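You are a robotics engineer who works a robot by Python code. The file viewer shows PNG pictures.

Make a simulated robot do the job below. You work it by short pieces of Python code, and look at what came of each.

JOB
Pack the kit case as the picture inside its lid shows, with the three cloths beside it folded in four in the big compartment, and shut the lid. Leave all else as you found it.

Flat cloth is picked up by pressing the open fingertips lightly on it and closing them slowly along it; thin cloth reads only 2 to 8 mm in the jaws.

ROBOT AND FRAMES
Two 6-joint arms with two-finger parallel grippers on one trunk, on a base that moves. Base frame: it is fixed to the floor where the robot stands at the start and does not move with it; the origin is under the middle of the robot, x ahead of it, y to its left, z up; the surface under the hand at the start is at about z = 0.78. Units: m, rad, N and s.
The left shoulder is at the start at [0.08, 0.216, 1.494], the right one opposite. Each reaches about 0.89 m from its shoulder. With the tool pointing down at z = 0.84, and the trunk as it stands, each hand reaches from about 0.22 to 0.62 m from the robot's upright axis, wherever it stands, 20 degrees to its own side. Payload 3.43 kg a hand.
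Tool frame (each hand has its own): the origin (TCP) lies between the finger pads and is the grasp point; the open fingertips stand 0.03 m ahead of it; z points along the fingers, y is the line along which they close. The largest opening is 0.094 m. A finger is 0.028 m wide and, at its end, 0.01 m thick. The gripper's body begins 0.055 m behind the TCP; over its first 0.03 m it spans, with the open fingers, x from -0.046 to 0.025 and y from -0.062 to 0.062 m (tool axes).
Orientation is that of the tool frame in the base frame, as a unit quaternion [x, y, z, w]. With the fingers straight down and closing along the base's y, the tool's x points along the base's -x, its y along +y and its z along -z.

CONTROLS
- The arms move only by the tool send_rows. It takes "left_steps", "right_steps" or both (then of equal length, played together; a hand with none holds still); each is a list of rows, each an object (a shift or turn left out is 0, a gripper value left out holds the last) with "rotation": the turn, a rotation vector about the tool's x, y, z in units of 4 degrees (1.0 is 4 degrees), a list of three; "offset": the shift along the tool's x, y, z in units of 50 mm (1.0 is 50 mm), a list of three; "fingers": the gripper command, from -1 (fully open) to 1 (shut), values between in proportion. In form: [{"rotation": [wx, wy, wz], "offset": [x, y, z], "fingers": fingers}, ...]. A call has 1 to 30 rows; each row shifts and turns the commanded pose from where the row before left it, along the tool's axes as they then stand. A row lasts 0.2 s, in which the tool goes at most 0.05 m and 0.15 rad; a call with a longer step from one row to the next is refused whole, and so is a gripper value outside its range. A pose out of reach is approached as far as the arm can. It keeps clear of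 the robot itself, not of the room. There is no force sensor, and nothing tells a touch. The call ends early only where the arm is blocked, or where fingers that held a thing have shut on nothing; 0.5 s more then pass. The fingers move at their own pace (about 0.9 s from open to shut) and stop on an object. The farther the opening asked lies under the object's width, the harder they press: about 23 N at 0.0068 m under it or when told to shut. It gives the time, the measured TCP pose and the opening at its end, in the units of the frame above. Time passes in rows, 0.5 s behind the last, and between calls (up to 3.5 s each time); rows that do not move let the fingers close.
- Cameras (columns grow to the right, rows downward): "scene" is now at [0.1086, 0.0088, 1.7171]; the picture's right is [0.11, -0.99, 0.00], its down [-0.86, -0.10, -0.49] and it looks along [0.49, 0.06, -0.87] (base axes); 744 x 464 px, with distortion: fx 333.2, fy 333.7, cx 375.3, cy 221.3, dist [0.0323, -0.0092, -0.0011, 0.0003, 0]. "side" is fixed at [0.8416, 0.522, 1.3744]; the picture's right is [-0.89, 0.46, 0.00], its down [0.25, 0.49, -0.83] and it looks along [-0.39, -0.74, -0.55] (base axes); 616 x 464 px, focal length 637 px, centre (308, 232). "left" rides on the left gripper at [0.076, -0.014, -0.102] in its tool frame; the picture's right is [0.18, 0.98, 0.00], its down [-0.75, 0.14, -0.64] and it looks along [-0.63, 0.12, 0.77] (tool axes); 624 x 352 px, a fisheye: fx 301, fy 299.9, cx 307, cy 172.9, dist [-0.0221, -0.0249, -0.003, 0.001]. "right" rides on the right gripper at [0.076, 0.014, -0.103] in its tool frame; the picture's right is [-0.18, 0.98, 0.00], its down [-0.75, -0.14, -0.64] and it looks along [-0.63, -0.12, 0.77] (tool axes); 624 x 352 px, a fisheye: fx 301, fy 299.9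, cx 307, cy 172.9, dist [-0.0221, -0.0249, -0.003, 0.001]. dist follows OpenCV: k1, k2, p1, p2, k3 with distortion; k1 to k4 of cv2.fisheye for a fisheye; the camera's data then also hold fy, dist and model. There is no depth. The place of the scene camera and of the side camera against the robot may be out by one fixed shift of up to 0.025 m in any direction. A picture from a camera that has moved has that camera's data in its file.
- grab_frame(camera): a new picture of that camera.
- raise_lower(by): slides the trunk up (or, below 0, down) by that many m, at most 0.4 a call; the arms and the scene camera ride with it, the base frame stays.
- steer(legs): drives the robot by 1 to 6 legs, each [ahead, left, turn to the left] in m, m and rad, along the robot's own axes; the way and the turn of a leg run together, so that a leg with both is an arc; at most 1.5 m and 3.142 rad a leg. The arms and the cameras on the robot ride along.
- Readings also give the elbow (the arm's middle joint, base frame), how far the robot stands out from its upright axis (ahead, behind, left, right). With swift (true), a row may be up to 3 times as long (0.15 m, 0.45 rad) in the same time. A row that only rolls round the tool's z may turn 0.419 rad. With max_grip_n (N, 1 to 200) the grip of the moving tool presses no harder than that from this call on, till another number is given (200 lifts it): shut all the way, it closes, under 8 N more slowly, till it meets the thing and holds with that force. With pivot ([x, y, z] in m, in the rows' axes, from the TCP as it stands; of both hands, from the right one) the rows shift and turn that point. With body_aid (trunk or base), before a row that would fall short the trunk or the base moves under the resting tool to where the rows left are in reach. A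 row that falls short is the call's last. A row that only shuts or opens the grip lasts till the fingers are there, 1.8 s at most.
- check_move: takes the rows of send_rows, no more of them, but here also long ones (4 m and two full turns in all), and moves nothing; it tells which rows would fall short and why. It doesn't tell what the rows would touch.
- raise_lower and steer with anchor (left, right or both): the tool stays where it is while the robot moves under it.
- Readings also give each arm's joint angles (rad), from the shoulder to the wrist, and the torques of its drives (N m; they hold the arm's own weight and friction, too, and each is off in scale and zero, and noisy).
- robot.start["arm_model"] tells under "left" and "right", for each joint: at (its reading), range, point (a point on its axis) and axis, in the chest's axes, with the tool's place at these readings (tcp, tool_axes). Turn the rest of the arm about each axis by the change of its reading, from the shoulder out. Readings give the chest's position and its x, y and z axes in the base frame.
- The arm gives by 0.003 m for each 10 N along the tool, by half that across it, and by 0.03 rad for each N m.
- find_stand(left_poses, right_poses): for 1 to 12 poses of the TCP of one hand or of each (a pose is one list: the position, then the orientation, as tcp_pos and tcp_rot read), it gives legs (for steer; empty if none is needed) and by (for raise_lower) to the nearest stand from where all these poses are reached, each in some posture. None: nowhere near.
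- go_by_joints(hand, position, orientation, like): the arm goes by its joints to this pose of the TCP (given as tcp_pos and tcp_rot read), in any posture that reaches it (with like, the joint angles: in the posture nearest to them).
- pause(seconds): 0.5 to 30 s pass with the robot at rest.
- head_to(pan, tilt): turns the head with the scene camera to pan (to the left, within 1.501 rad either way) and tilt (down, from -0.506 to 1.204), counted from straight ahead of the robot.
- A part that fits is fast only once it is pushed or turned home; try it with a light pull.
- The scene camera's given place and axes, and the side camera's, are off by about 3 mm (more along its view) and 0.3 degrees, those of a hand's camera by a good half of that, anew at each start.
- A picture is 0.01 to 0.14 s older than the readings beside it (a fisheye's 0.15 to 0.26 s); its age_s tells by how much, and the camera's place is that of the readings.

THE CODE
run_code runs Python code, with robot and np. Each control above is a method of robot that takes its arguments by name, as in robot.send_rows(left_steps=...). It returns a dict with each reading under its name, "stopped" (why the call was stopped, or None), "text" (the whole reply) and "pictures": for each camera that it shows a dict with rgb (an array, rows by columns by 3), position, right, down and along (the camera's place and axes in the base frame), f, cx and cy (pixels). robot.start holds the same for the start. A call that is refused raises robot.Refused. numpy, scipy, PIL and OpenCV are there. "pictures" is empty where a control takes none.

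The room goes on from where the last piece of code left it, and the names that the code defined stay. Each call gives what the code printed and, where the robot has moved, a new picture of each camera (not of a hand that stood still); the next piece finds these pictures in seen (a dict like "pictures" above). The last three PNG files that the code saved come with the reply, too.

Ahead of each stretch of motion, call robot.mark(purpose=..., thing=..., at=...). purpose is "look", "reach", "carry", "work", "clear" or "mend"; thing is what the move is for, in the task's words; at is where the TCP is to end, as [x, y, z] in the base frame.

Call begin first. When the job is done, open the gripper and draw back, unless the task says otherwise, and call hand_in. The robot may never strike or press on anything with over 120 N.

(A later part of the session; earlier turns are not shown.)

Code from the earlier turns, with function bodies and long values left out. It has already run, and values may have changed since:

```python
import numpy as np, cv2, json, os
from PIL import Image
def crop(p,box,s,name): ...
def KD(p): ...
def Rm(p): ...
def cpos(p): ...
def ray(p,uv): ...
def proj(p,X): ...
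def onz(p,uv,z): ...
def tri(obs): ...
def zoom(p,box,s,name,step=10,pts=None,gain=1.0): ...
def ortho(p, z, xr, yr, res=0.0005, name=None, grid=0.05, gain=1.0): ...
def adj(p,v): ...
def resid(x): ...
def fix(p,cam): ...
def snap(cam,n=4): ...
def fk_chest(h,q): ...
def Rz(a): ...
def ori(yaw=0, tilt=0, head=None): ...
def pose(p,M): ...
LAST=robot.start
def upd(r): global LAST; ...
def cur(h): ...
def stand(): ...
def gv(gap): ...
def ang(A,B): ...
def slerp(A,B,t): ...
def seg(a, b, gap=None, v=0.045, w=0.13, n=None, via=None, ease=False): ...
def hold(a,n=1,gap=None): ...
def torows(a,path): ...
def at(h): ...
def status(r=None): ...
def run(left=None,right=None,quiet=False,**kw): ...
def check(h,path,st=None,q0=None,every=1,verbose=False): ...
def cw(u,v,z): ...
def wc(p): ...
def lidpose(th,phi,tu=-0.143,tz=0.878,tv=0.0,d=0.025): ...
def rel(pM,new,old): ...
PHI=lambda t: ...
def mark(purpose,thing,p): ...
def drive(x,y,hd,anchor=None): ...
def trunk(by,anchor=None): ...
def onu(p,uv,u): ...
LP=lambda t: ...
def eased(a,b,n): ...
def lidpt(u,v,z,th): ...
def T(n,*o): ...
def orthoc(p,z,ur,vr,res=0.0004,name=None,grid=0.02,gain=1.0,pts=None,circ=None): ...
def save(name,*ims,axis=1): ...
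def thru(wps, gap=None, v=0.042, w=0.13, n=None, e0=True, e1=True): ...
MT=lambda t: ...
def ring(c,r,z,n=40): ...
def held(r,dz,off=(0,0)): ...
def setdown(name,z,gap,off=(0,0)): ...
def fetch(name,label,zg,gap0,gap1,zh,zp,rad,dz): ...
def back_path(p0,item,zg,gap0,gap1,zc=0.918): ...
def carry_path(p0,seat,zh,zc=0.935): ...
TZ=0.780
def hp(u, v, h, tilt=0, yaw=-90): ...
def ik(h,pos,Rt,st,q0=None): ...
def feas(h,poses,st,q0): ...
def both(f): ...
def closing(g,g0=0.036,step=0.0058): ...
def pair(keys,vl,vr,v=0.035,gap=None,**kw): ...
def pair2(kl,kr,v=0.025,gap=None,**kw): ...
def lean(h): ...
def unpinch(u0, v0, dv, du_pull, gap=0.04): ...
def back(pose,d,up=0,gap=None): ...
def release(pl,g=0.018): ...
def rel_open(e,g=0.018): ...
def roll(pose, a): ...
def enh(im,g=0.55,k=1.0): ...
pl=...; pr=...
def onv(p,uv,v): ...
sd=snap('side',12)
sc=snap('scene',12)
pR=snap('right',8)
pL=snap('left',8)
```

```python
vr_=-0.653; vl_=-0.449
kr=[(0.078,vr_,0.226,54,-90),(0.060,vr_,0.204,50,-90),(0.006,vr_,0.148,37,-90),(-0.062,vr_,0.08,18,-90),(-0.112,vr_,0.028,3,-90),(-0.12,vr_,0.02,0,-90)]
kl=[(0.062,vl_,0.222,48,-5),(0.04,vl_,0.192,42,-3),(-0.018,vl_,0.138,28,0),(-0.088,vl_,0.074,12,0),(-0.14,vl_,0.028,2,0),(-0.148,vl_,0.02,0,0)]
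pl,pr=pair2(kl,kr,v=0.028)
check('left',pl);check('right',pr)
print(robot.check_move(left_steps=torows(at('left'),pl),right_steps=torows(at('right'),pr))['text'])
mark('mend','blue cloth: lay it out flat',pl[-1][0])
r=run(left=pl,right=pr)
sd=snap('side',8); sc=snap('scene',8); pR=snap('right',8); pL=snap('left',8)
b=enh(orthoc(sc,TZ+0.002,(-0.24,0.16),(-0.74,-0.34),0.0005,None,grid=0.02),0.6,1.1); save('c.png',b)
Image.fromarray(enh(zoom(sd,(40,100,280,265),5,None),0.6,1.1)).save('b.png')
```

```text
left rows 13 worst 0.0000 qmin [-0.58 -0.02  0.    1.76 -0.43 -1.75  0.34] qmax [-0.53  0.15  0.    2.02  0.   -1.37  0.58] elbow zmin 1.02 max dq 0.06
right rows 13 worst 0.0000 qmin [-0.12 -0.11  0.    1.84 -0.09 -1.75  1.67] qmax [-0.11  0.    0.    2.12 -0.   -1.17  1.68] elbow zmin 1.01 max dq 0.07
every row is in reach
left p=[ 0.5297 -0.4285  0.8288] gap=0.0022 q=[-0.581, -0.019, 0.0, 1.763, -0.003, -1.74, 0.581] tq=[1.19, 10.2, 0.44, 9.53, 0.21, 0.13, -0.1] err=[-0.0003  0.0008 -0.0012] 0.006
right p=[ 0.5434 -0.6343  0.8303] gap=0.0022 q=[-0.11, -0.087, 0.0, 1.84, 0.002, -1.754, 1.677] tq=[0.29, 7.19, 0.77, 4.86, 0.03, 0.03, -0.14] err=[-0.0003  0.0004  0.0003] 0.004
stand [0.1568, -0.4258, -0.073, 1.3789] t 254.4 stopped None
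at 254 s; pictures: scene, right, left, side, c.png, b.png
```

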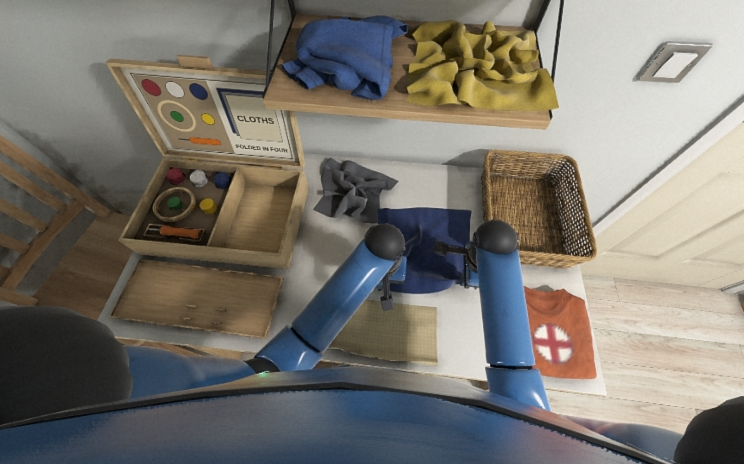

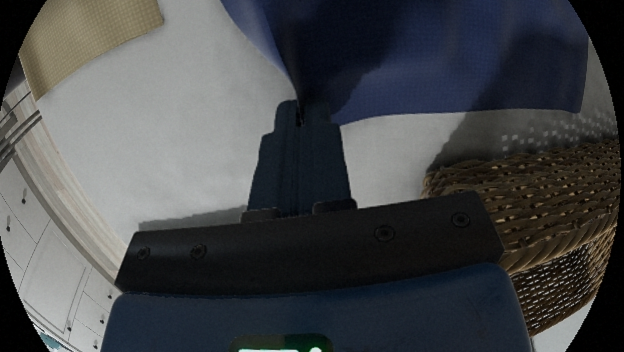

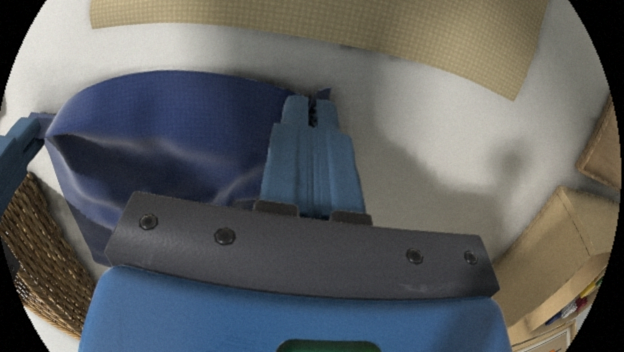

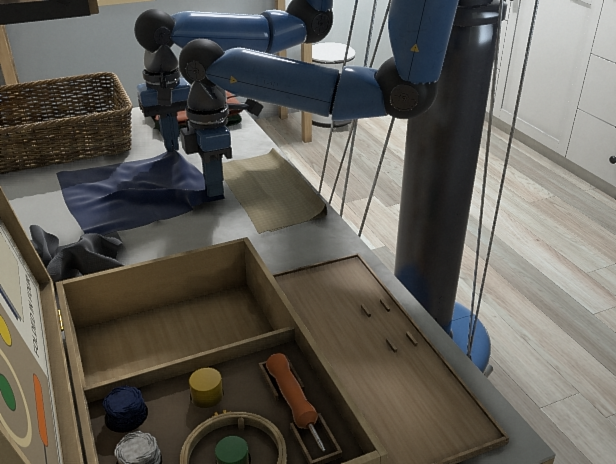

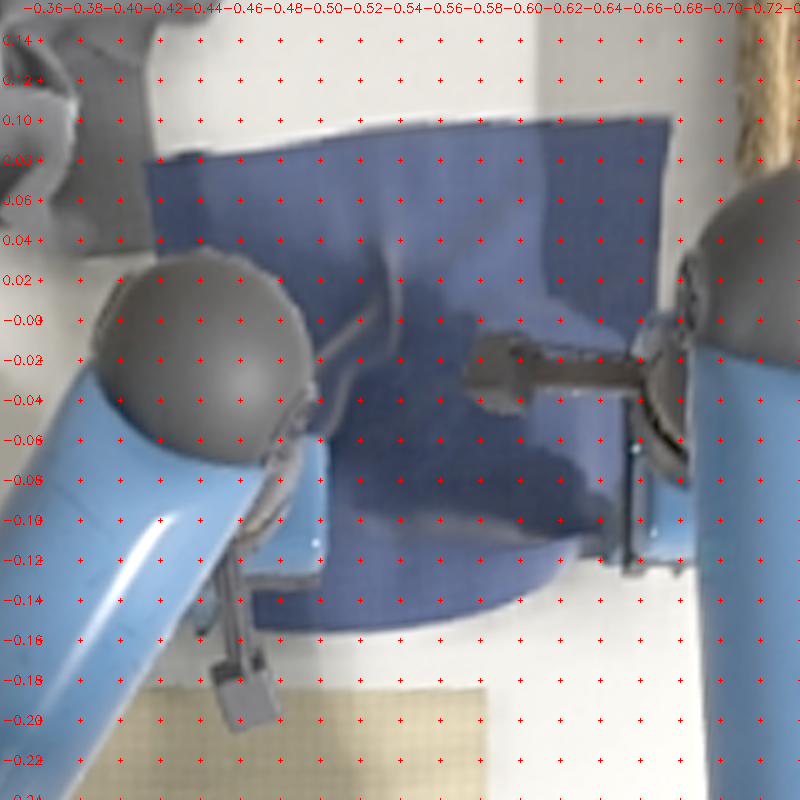

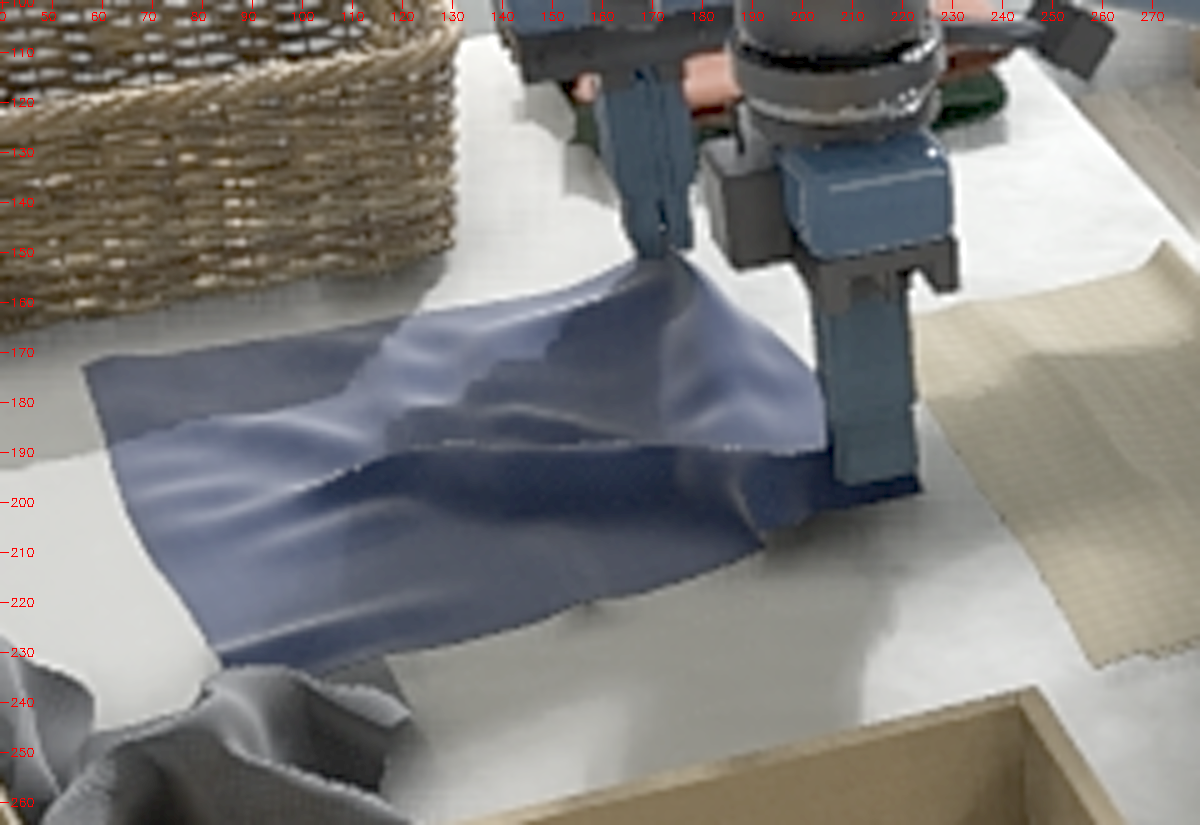

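```python
pr=unpinch(-0.12,vr_,0.0,0.016)
def unpinch_side(u0,v0,du,dv_pull,gap=0.04):
    H=lambda u,v,h,g=None: hp(u,v,h,0,0)+(g,)
    p=[H(u0,v0-0.002,0.012),H(u0-0.3*du,v0-0.005,0.005),H(u0-0.5*du,v0-0.007,0.0),H(u0-0.8*du,v0-0.007+0.5*dv_pull,0.0),H(u0-du,v0-0.007+dv_pull,0.0)]
    v1=v0-0.007+dv_pull
    for g in (0.014,0.023,0.032,gap): p.append(H(u0-du,v1+(g-0.002)/2,0.0,g))
    v2=v1+(gap-0.002)/2
    return p+[H(u0-du,v2,0.0),H(u0-du,v2,0.012),H(u0-du+0.008,v2,0.04)]
pl=unpinch_side(-0.148,vl_,0.010,0.011)
tl=thru([pl[-1][:2],hp(-0.10,-0.425,0.07,0,-40),hp(-0.045,-0.44,0.055,0,-90)],v=0.035,w=0.145,gap=0.036,e0=False)
tr=thru([pr[-1][:2],hp(-0.09,-0.645,0.062,0,-90),hp(-0.04,-0.632,0.055,0,-90)],n=len(tl)-3,gap=0.036,e0=False)
pl+=tl; pr+=tr; pr+=hold(pr[-1],len(pl)-len(pr))
check('left',pl);check('right',pr)
print(robot.check_move(left_steps=torows(at('left'),pl),right_steps=torows(at('right'),pr))['text'])
mark('mend','blue cloth: spread its corners',pl[9][0])
r=run(left=pl,right=pr)
sd=snap('side',8); sc=snap('scene',8); pR=snap('right',8); pL=snap('left',8)
B=((-0.22,0.14),(-0.72,-0.36))
save('c.png',enh(orthoc(pL,TZ+0.001,*B,0.0005,None,grid=0.02),0.6,1.1),enh(orthoc(pR,TZ+0.001,*B,0.0005,None,grid=0.02),0.6,1.1))
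save('a.png',enh(orthoc(sc,TZ+0.001,*B,0.0005,None,grid=0.02),0.6,1.1),enh(orthoc(sd,TZ+0.001,*B,0.0005,None,grid=0.02),0.6,1.1))
Image.fromarray(enh(zoom(sd,(40,100,280,265),5,None),0.6,1.1)).save('b.png')
```

```text
left rows 24 worst 0.0000 qmin [-0.6  -0.08  0.    1.57  0.   -1.89 -1.14] qmax [-0.43  0.23  0.    1.86  0.   -1.68  0.61] elbow zmin 1.01 max dq 0.16
right rows 24 worst 0.0000 qmin [-0.14 -0.17  0.    1.68 -0.   -1.88  1.67] qmax [-0.11  0.14  0.    1.94 -0.   -1.69  1.71] elbow zmin 1.01 max dq 0.09
every row is in reach
left p=[ 0.6339 -0.4267  0.8644] gap=0.0355 q=[-0.431, 0.229, 0.0, 1.569, -0.002, -1.794, -1.14] tq=[0.79, 14.63, 0.65, 10.09, 0.14, 0.19, -0.11] err=[ 0.0005  0.0008 -0.0006] 0.004
right p=[ 0.6252 -0.6191  0.865 ] gap=0.0363 q=[-0.14, 0.148, 0.0, 1.677, 0.002, -1.827, 1.707] tq=[0.7, 10.91, 0.76, 4.47, 0.0, 0.06, -0.16] err=[ 0.0002  0.0003 -0.    ] 0.002
stand [0.1567, -0.4258, -0.073, 1.3789] t 259.7 stopped None
at 260 s; pictures: scene, right, left, side, c.png, a.png, b.png
```

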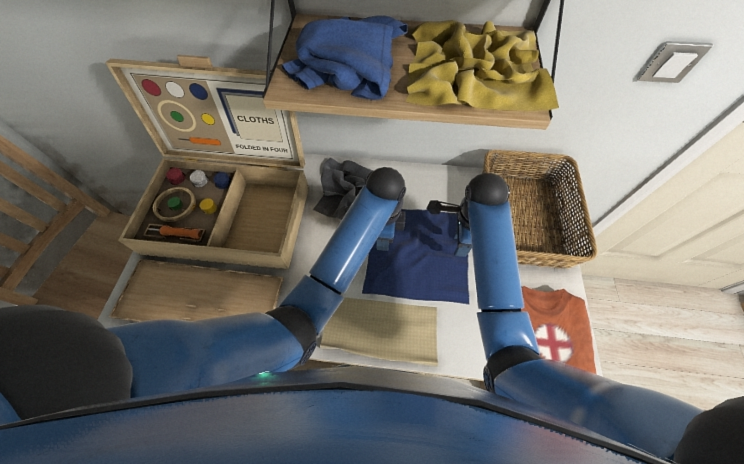

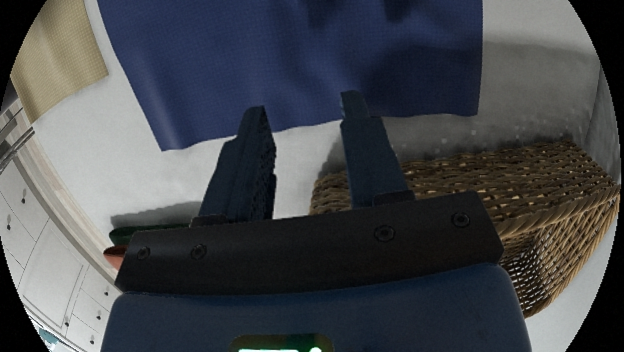

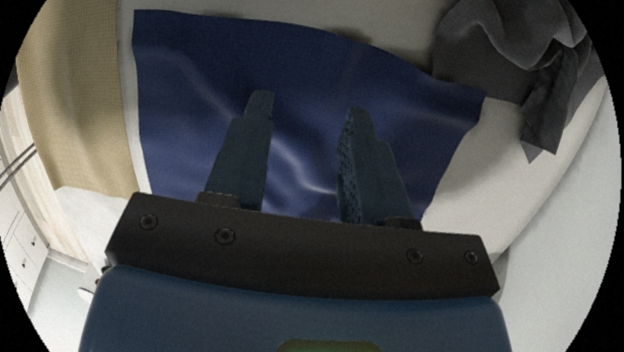

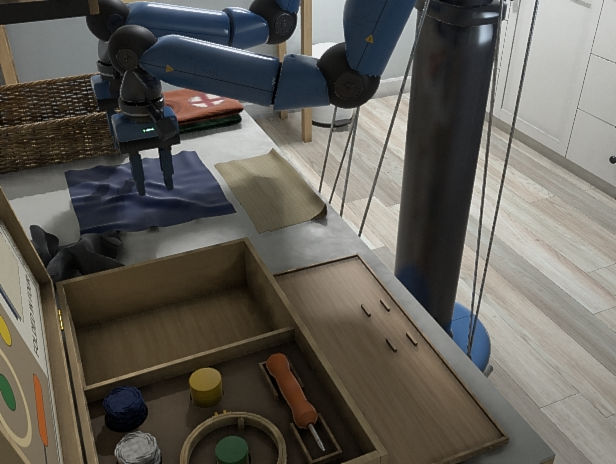

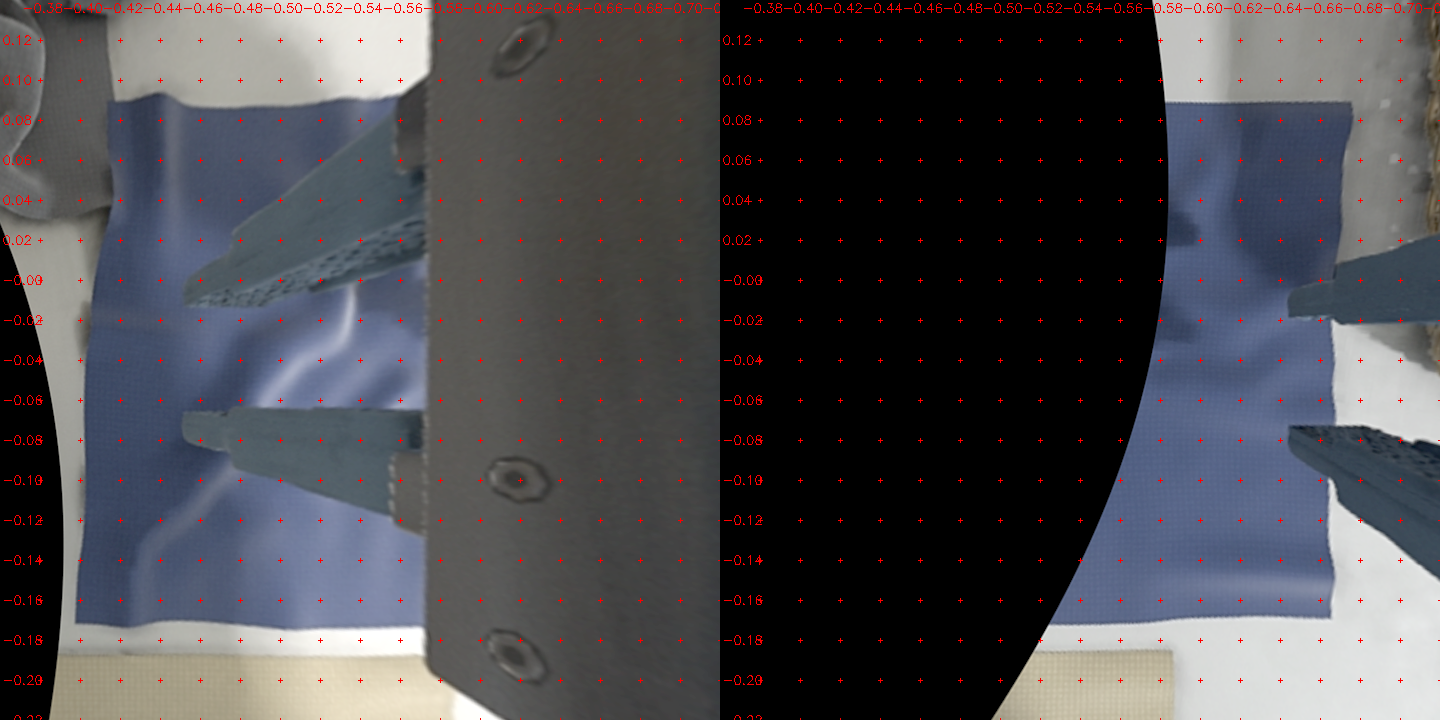

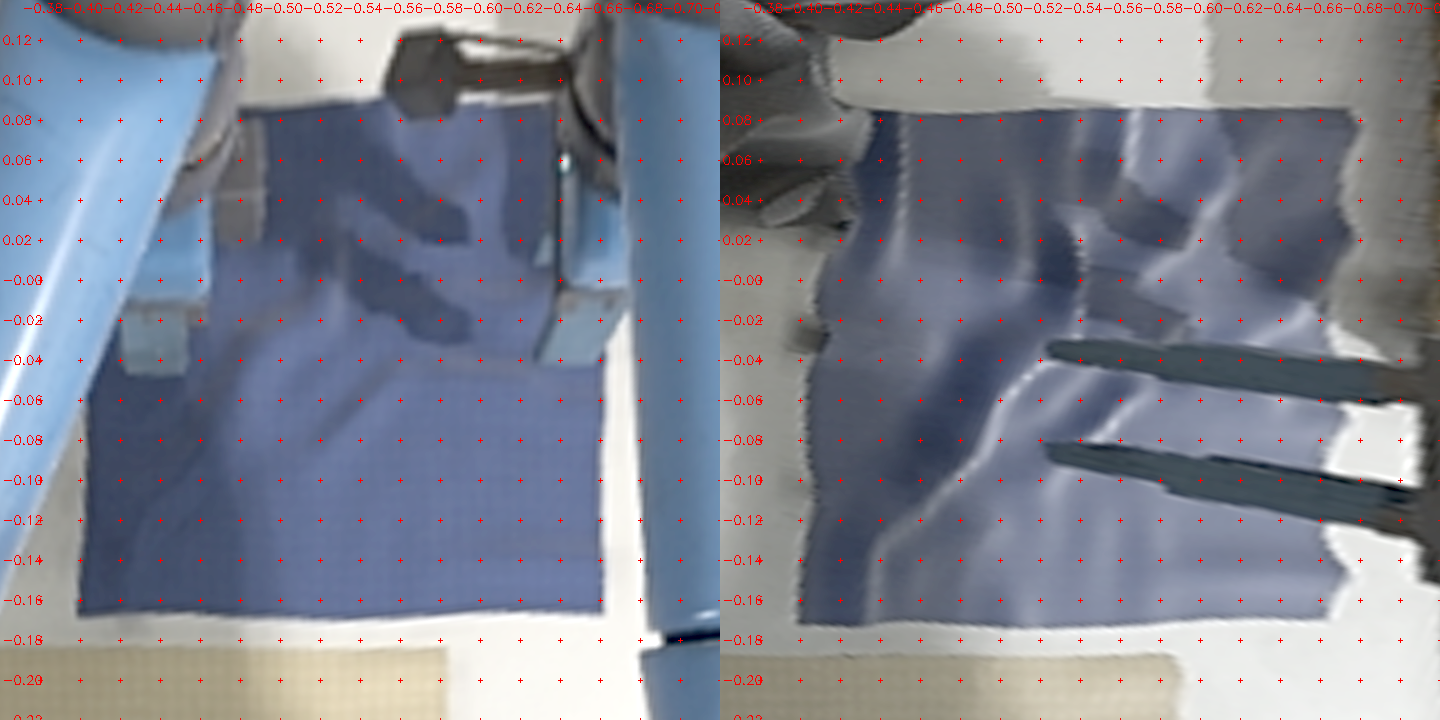

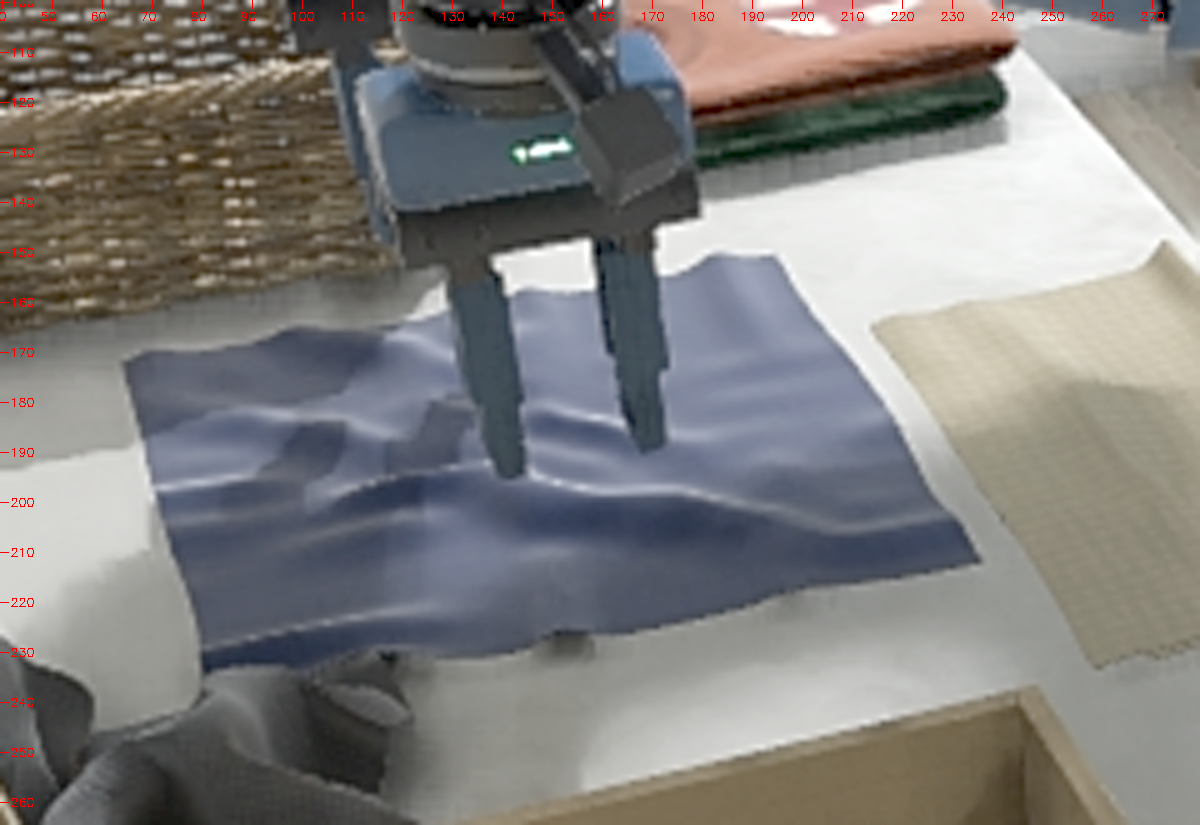

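```python
uL,vL,uR,vR=-0.0405,-0.434,-0.0395,-0.632
gl=hp(uL,vL,-0.0005,0,-92); gr=hp(uR,vR,-0.0005,0,-91)
pl=thru([at('left'),hp(uL,vL,0.022,0,-92),gl],n=5)+hold(gl,1)+closing(gl,0.036,0.005)
pr=thru([at('right'),hp(uR,vR,0.022,0,-91),gr],n=5)+hold(gr,1)+closing(gr,0.036,0.005)
mark('reach','blue cloth: centre line',gl[0])
r=run(left=pl,right=pr)
if min(LAST['left_finger_gap'],LAST['right_finger_gap'])>0.0016:
    vl,vr=vL+0.058,vR+0.054
    kl=[(uL,vL+0.001,0.02,0,-92),(uL+0.002,vL+0.006,0.07,5,-91),(-0.028,vL+0.026,0.118,12,-90),(-0.004,vl,0.130,17,-90)]
    kr=[(uR,vR,0.02,0,-91),(uR+0.001,vR+0.002,0.07,5,-90.5),(-0.028,vR+0.022,0.118,12,-90),(-0.004,vr,0.130,17,-90)]
    pl,pr=pair2(kl,kr,v=0.028)
    mark('work','blue cloth: first fold',pl[-1][0])
    r=run(left=pl,right=pr)
sc=snap('scene'); sd=snap('side'); pL=snap('left'); pR=snap('right')
Image.fromarray(enh(zoom(sd,(60,60,220,280),5,None),0.6,1.1)).save('b.png')
```

```text
left p=[ 0.6389 -0.4213  0.8113] gap=0.0022 q=[-0.414, 0.229, 0.0, 1.4, -0.002, -1.623, -1.189] tq=[0.46, 12.45, 0.55, 8.57, 0.17, 0.41, 0.0] err=[0.0006 0.0005 0.0018] 0.008
right p=[ 0.6253 -0.619   0.8114] gap=0.0022 q=[-0.138, 0.143, 0.0, 1.515, 0.005, -1.662, 1.719] tq=[0.44, 9.08, 0.81, 2.94, 0.13, -0.17, -0.17] err=[-0.0002  0.0004  0.0019] 0.008
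stand [0.1567, -0.4258, -0.073, 1.379] t 264.3 stopped None
left p=[ 0.6702 -0.3651  0.9388] gap=0.0022 q=[-0.311, 0.138, 0.0, 1.901, -0.091, -1.754, -1.293] tq=[1.04, 12.75, 0.25, 10.57, -0.07, 0.56, -0.17] err=[0.0002 0.0008 0.0001] 0.007
right p=[ 0.6569 -0.5664  0.9385] gap=0.0022 q=[-0.291, 0.14, 0.0, 1.897, -0.08, -1.759, 1.833] tq=[1.19, 10.56, 0.76, 4.97, -0.03, 0.47, -0.22] err=[ 0.001   0.001  -0.0002] 0.007
stand [0.1568, -0.4258, -0.073, 1.3789] t 266.3 stopped None
at 268 s; pictures: scene, right, left, side, b.png
```

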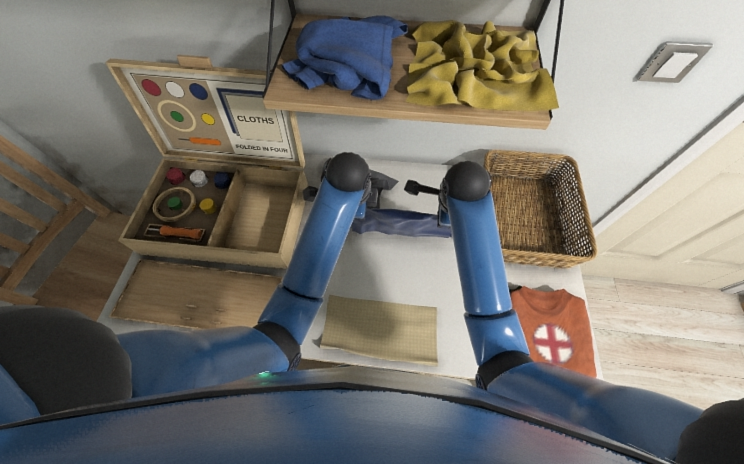

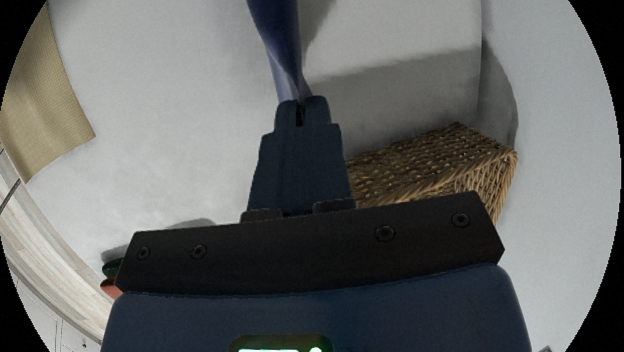

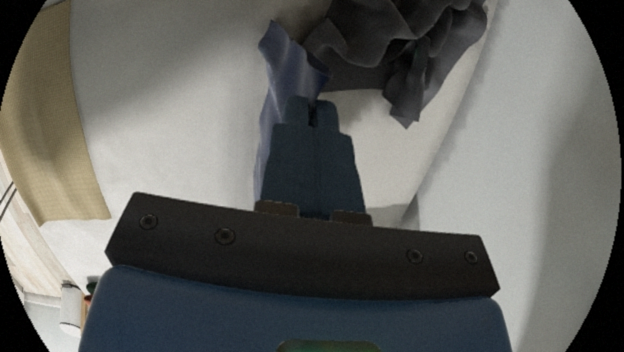

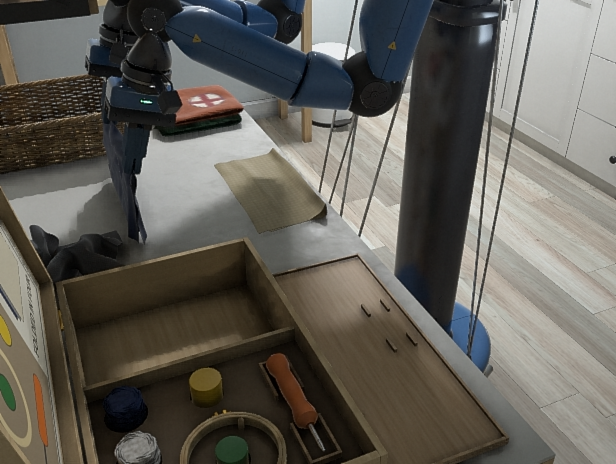

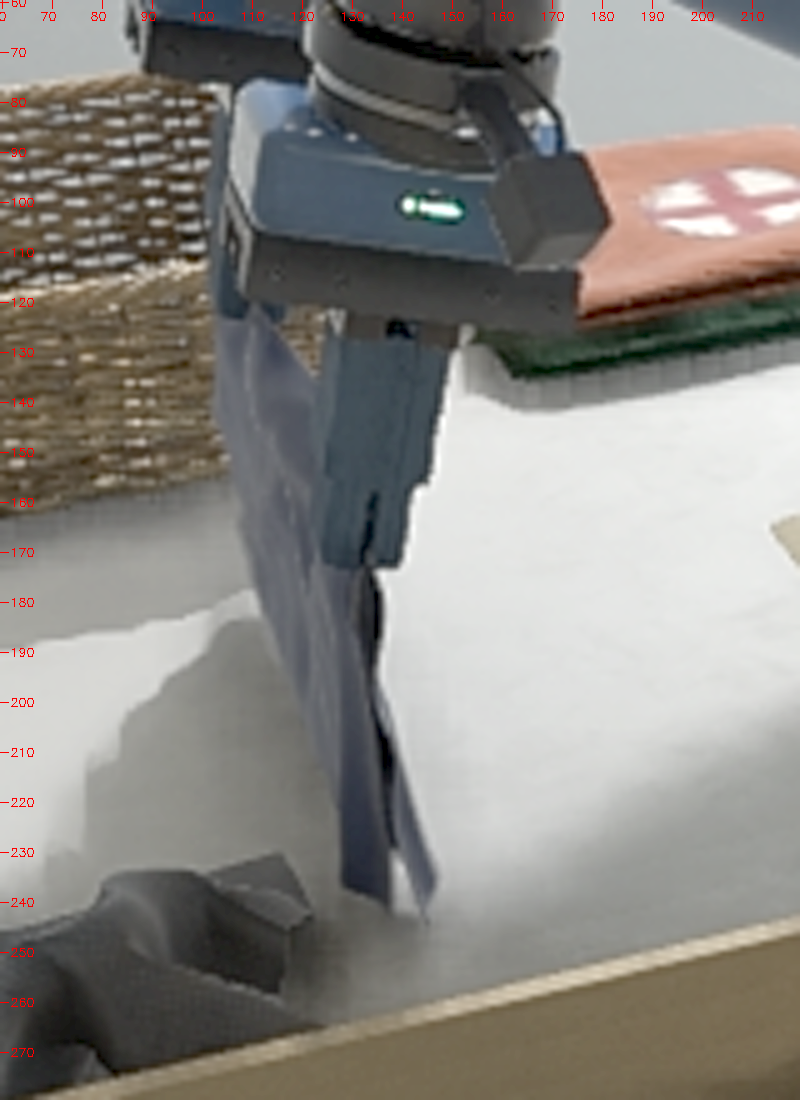

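```python
keys=[(-0.014,0.114,19),(-0.036,0.090,22),(-0.075,0.052,28),(-0.108,0.023,34),(-0.128,0.013,37)]
pl,pr=pair(keys,vl,vr,v=0.025)
mark('work','blue cloth: first fold',pl[-1][0])
r=run(left=pl,right=pr,quiet=True)
eL,eR=at('left'),at('right')
oL,oR=rel_open(eL),rel_open(eR)
wl=[oL[-1][:2],back(eL,0.022)[:2],back(eL,0.04,0.012)[:2],hp(-0.115,-0.43,0.075,16,-50),hp(-0.078,-0.478,0.055,0,0)]
wr=[oR[-1][:2],back(eR,0.022)[:2],back(eR,0.04,0.012)[:2],hp(-0.155,-0.622,0.08,30,-90),hp(-0.15,-0.67,0.09,25,-90)]
tl=thru(wl,v=0.03,w=0.14); tr=thru(wr,v=0.03)
tl=[(p,M,(0.04 if i>=4 else None)) for i,(p,M,g) in enumerate(tl)]
tr=[(p,M,(0.036 if i>=4 else None)) for i,(p,M,g) in enumerate(tr)]
pl=oL+tl; pr=oR+tr; pr+=hold(pr[-1],len(pl)-len(pr))
mark('reach','blue cloth: second fold',pl[-1][0])
r=run(left=pl,right=pr)
sc=snap('scene'); sd=snap('side',8); pL=snap('left',8); pR=snap('right')
a=enh(orthoc(pL,TZ+0.002,(-0.2,0.06),(-0.66,-0.30),0.0005),0.6,1.1)
b=enh(orthoc(sd,TZ+0.002,(-0.2,0.06),(-0.66,-0.30),0.0005),0.6,1.1)
save('a.png',a,b)
Image.fromarray(enh(zoom(sd,(90,120,270,270),6,None),0.6,1.1)).save('b.png')
```

```text
left p=[ 0.5978 -0.4624  0.8647] gap=0.0403 q=[-0.546, 0.197, 0.0, 1.613, -0.003, -1.808, 0.548] tq=[1.02, 13.35, 0.83, 10.0, 0.3, 0.33, -0.12] err=[-0.      0.0007 -0.0003] 0.003
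right p=[ 0.5    -0.6486  0.8977] gap=0.0363 q=[-0.091, -0.445, 0.0, 2.281, -0.035, -1.401, 1.656] tq=[0.65, 1.92, 0.85, 5.06, 0.0, 0.51, -0.16] err=[0.     0.0001 0.0005] 0.001
stand [0.1568, -0.4258, -0.073, 1.3789] t 274.4 stopped None
at 274 s; pictures: scene, right, left, side, a.png, b.png
```

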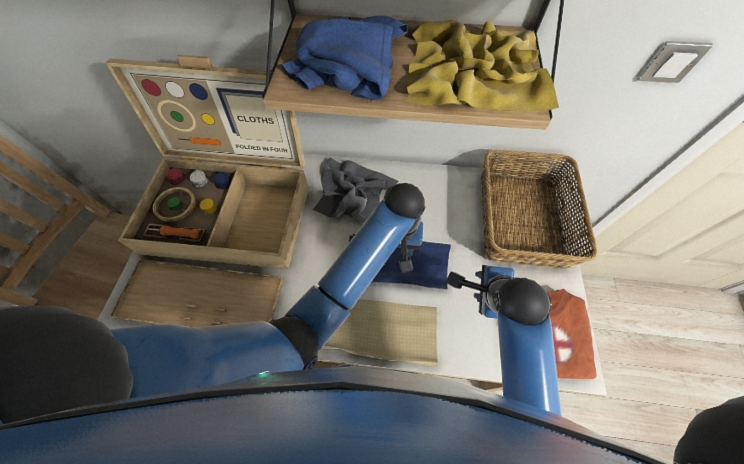

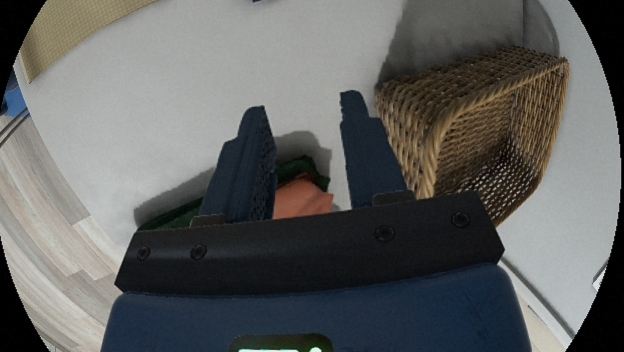

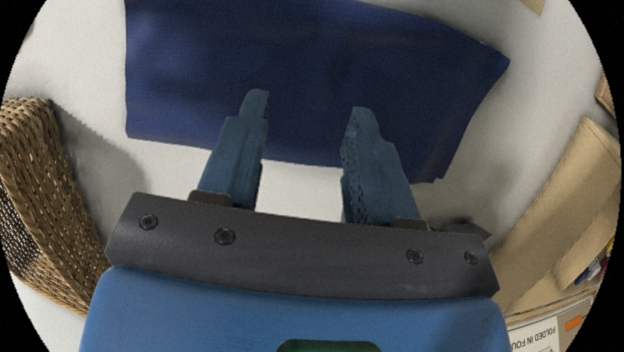

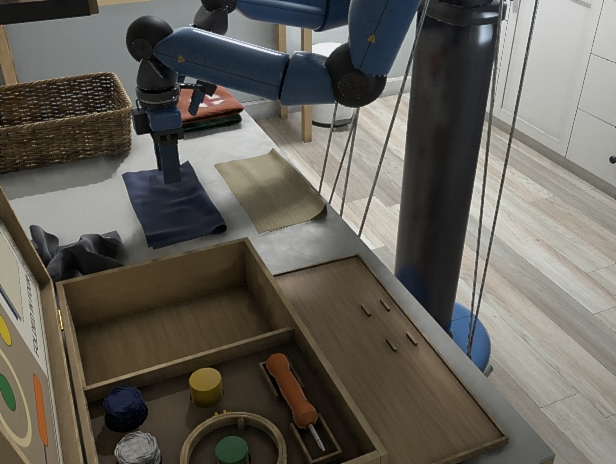

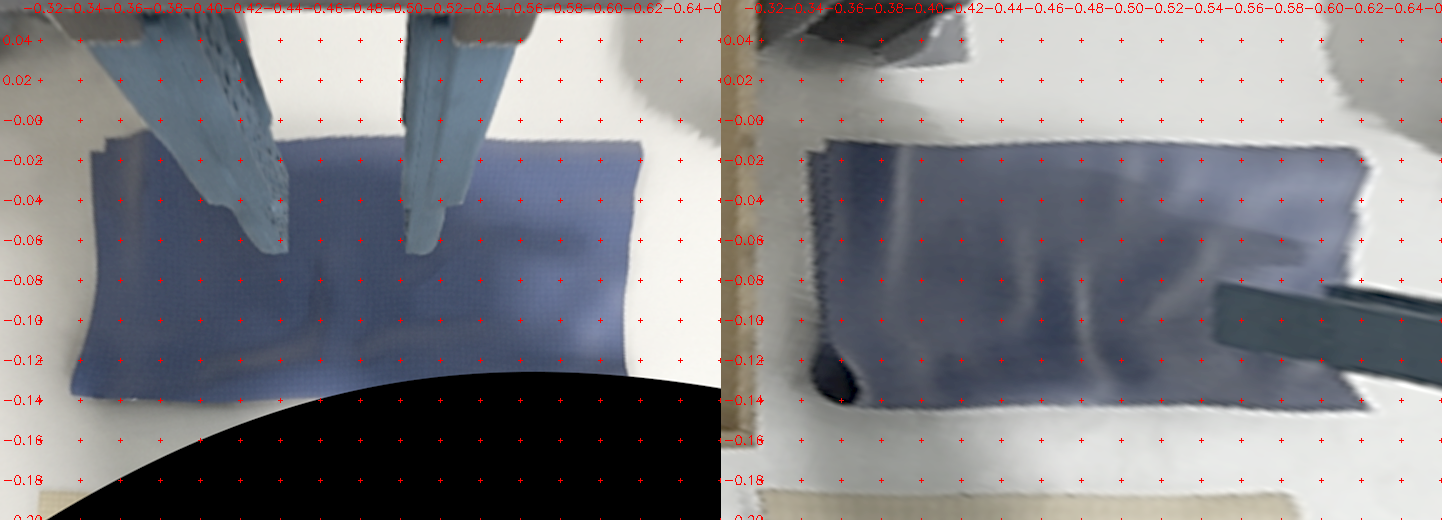

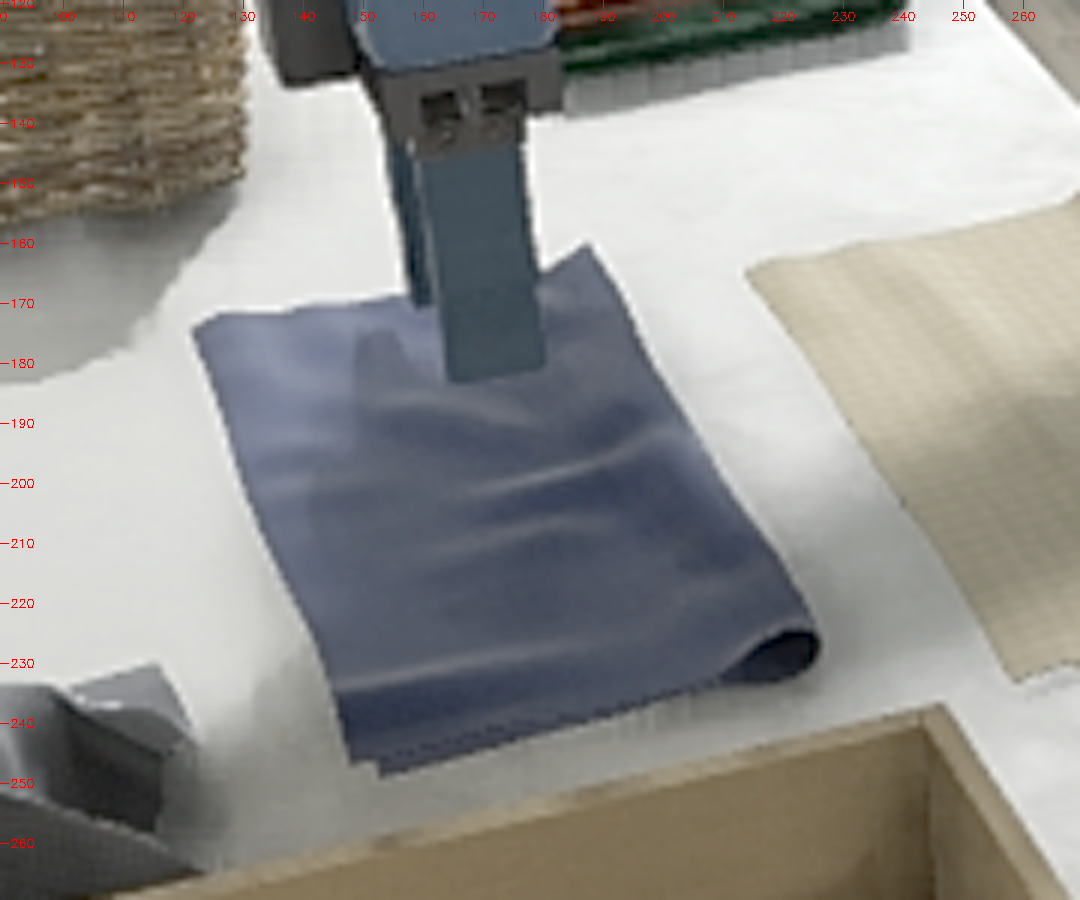

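```python
def lightpinch(hand,u0,v0,yaw,g0=0.036,h=0.0012,step=0.004,target=0.0009,tilt=0):
    g=hp(u0,v0,h,tilt,yaw)
    p=thru([at(hand),hp(u0,v0,0.02,tilt,yaw),g],gap=g0,v=0.02)
    run(**{hand:p},quiet=True)
    e=cur(hand)[0][2]-g[0][2]; print('z',cur(hand)[0][2],'err',e,'lean',lean(hand))
    if e<0.0003 or e>0.0016:
        g=(g[0]+np.array([0,0,(e-target) if e>0.0003 else -0.0006]),g[1]); print('adjust to',g[0])
    p=[(g[0],g[1],x) for x in np.arange(g0-step,0.0115,-step)]+[(g[0],g[1],0.0)]
    run(**{hand:p}); return g
sd0=sd; pL0=pL
u0,v0=-0.077,-0.4818
mark('reach','blue cloth: second fold',hp(u0,v0,0.0012,0,0)[0])
g=lightpinch('left',u0,v0,0.0)
sc=snap('scene'); sd=snap('side',8); pL=snap('left',8)
save('b.png',enh(zoom(sd0,(100,140,240,260),5,None),0.6,1.1),enh(zoom(sd,(100,140,240,260),5,None),0.6,1.1))
save('a.png',enh(zoom(pL,(40,0,590,260),2,None,step=20),0.6,1.1))
```

```text
z 0.8122 err 0.0010000000000000009 lean (np.float64(0.0020695977294471336), np.float64(-0.0019294895659449098))
left p=[ 0.5984 -0.4664  0.8121] gap=0.0026 q=[-0.553, 0.195, 0.0, 1.449, -0.002, -1.637, 0.555] tq=[0.28, 12.38, 0.8, 8.57, 0.37, 0.15, -0.06] err=[-0.0002  0.0006  0.0009] 0.006
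right p=[ 0.4998 -0.6484  0.8978] gap=0.0363 q=[-0.091, -0.445, 0.0, 2.281, -0.035, -1.401, 1.656] tq=[0.63, 1.71, 0.52, 4.99, -0.01, 0.53, -0.17] err=[-0.0002  0.0003  0.0006] 0.001
stand [0.1568, -0.4258, -0.073, 1.379] t 283.3 stopped None
at 283 s; pictures: scene, left, side, b.png, a.png
```

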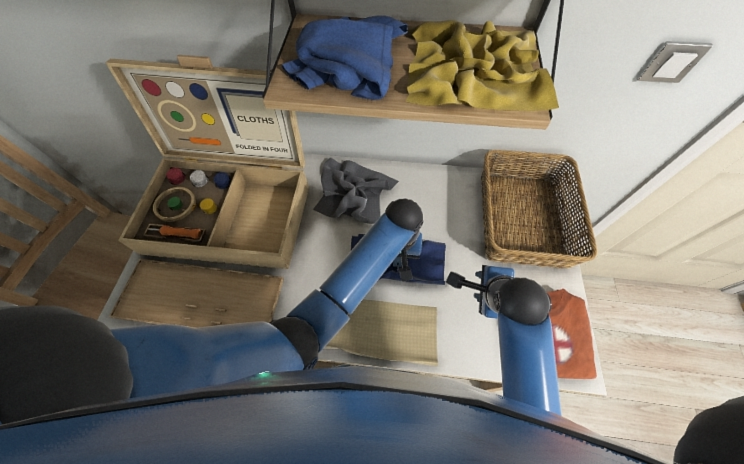

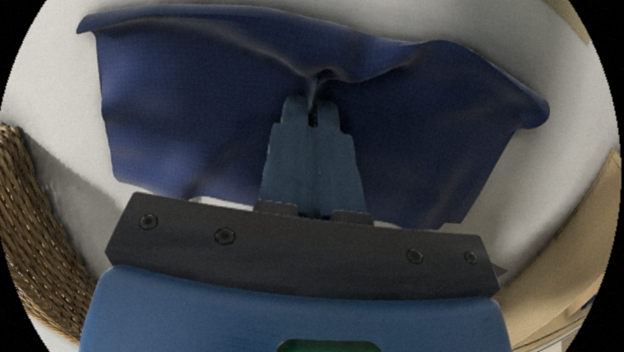

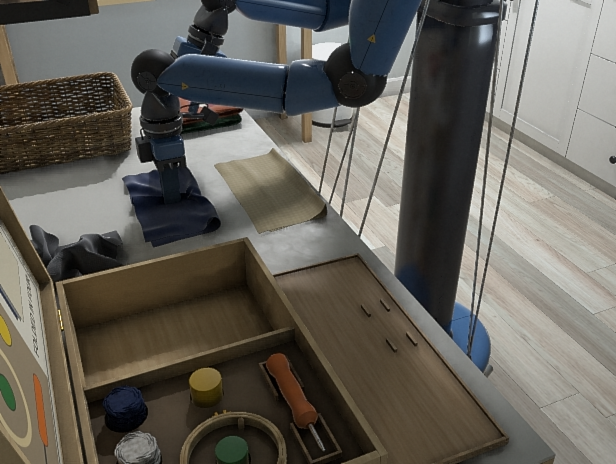

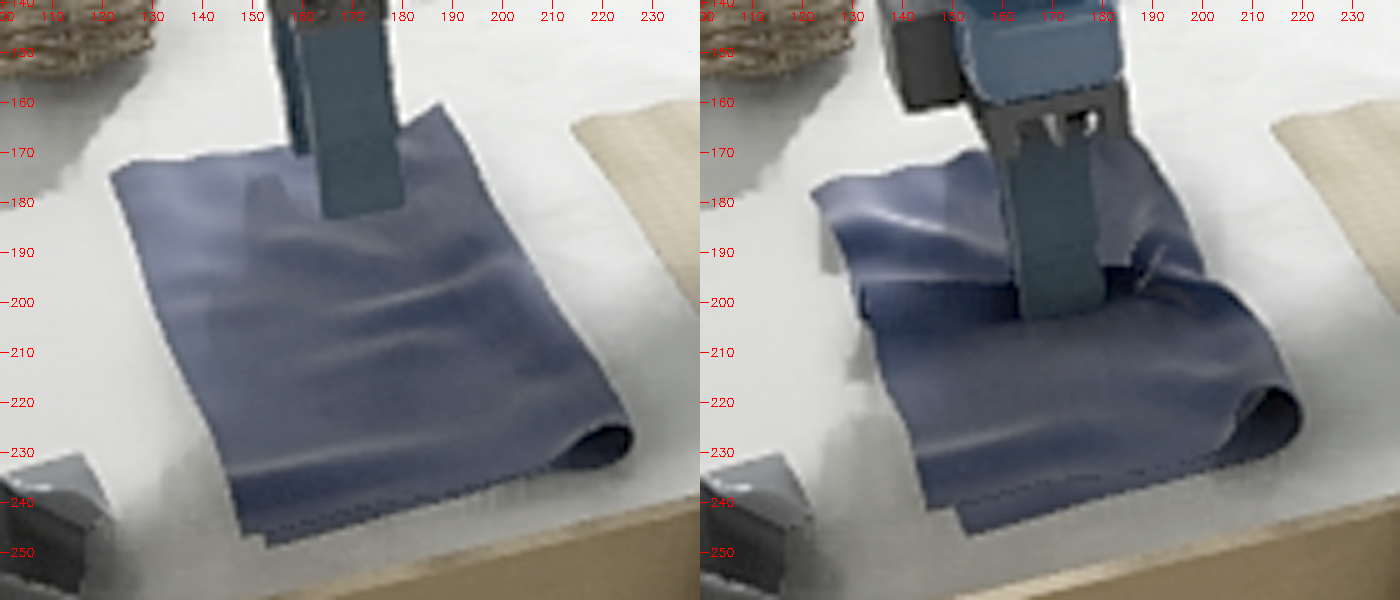

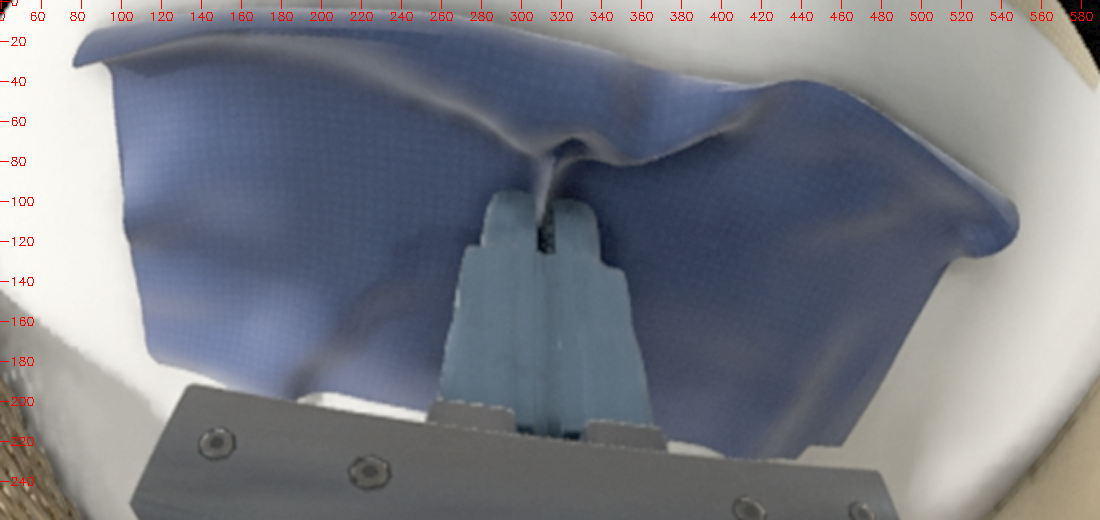

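```python
sd1=sd; pL1=pL
g1=hp(u0,v0,0.027,0,0)
mark('work','blue cloth: second fold',g1[0])
r=run(left=thru([at('left'),g1],v=0.012))
sc=snap('scene',8); sd=snap('side',12); pL=snap('left',8)
save('b.png',enh(zoom(sd1,(100,140,240,260),5,None),0.6,1.1),enh(zoom(sd,(100,140,240,260),5,None),0.6,1.1))
save('a.png',enh(zoom(pL,(40,0,590,260),2,None,step=20),0.6,1.1))
Image.fromarray(enh(zoom(sd,(115,165,175,235),12,None),0.5,1.3)).save('c.png')
```

```text
left p=[ 0.5987 -0.4665  0.8367] gap=0.0026 q=[-0.552, 0.195, 0.0, 1.525, -0.002, -1.716, 0.555] tq=[0.88, 13.96, 0.97, 10.06, 0.19, 0.17, -0.11] err=[ 0.0001  0.0005 -0.0003] 0.006
right p=[ 0.5    -0.6485  0.8978] gap=0.0363 q=[-0.091, -0.445, 0.0, 2.281, -0.035, -1.401, 1.656] tq=[0.75, 1.77, 0.77, 4.85, -0.03, 0.53, -0.15] err=[0.     0.0002 0.0006] 0.001
stand [0.1567, -0.4258, -0.073, 1.3789] t 284.5 stopped None
at 284 s; pictures: scene, left, side, b.png, a.png, c.png
```

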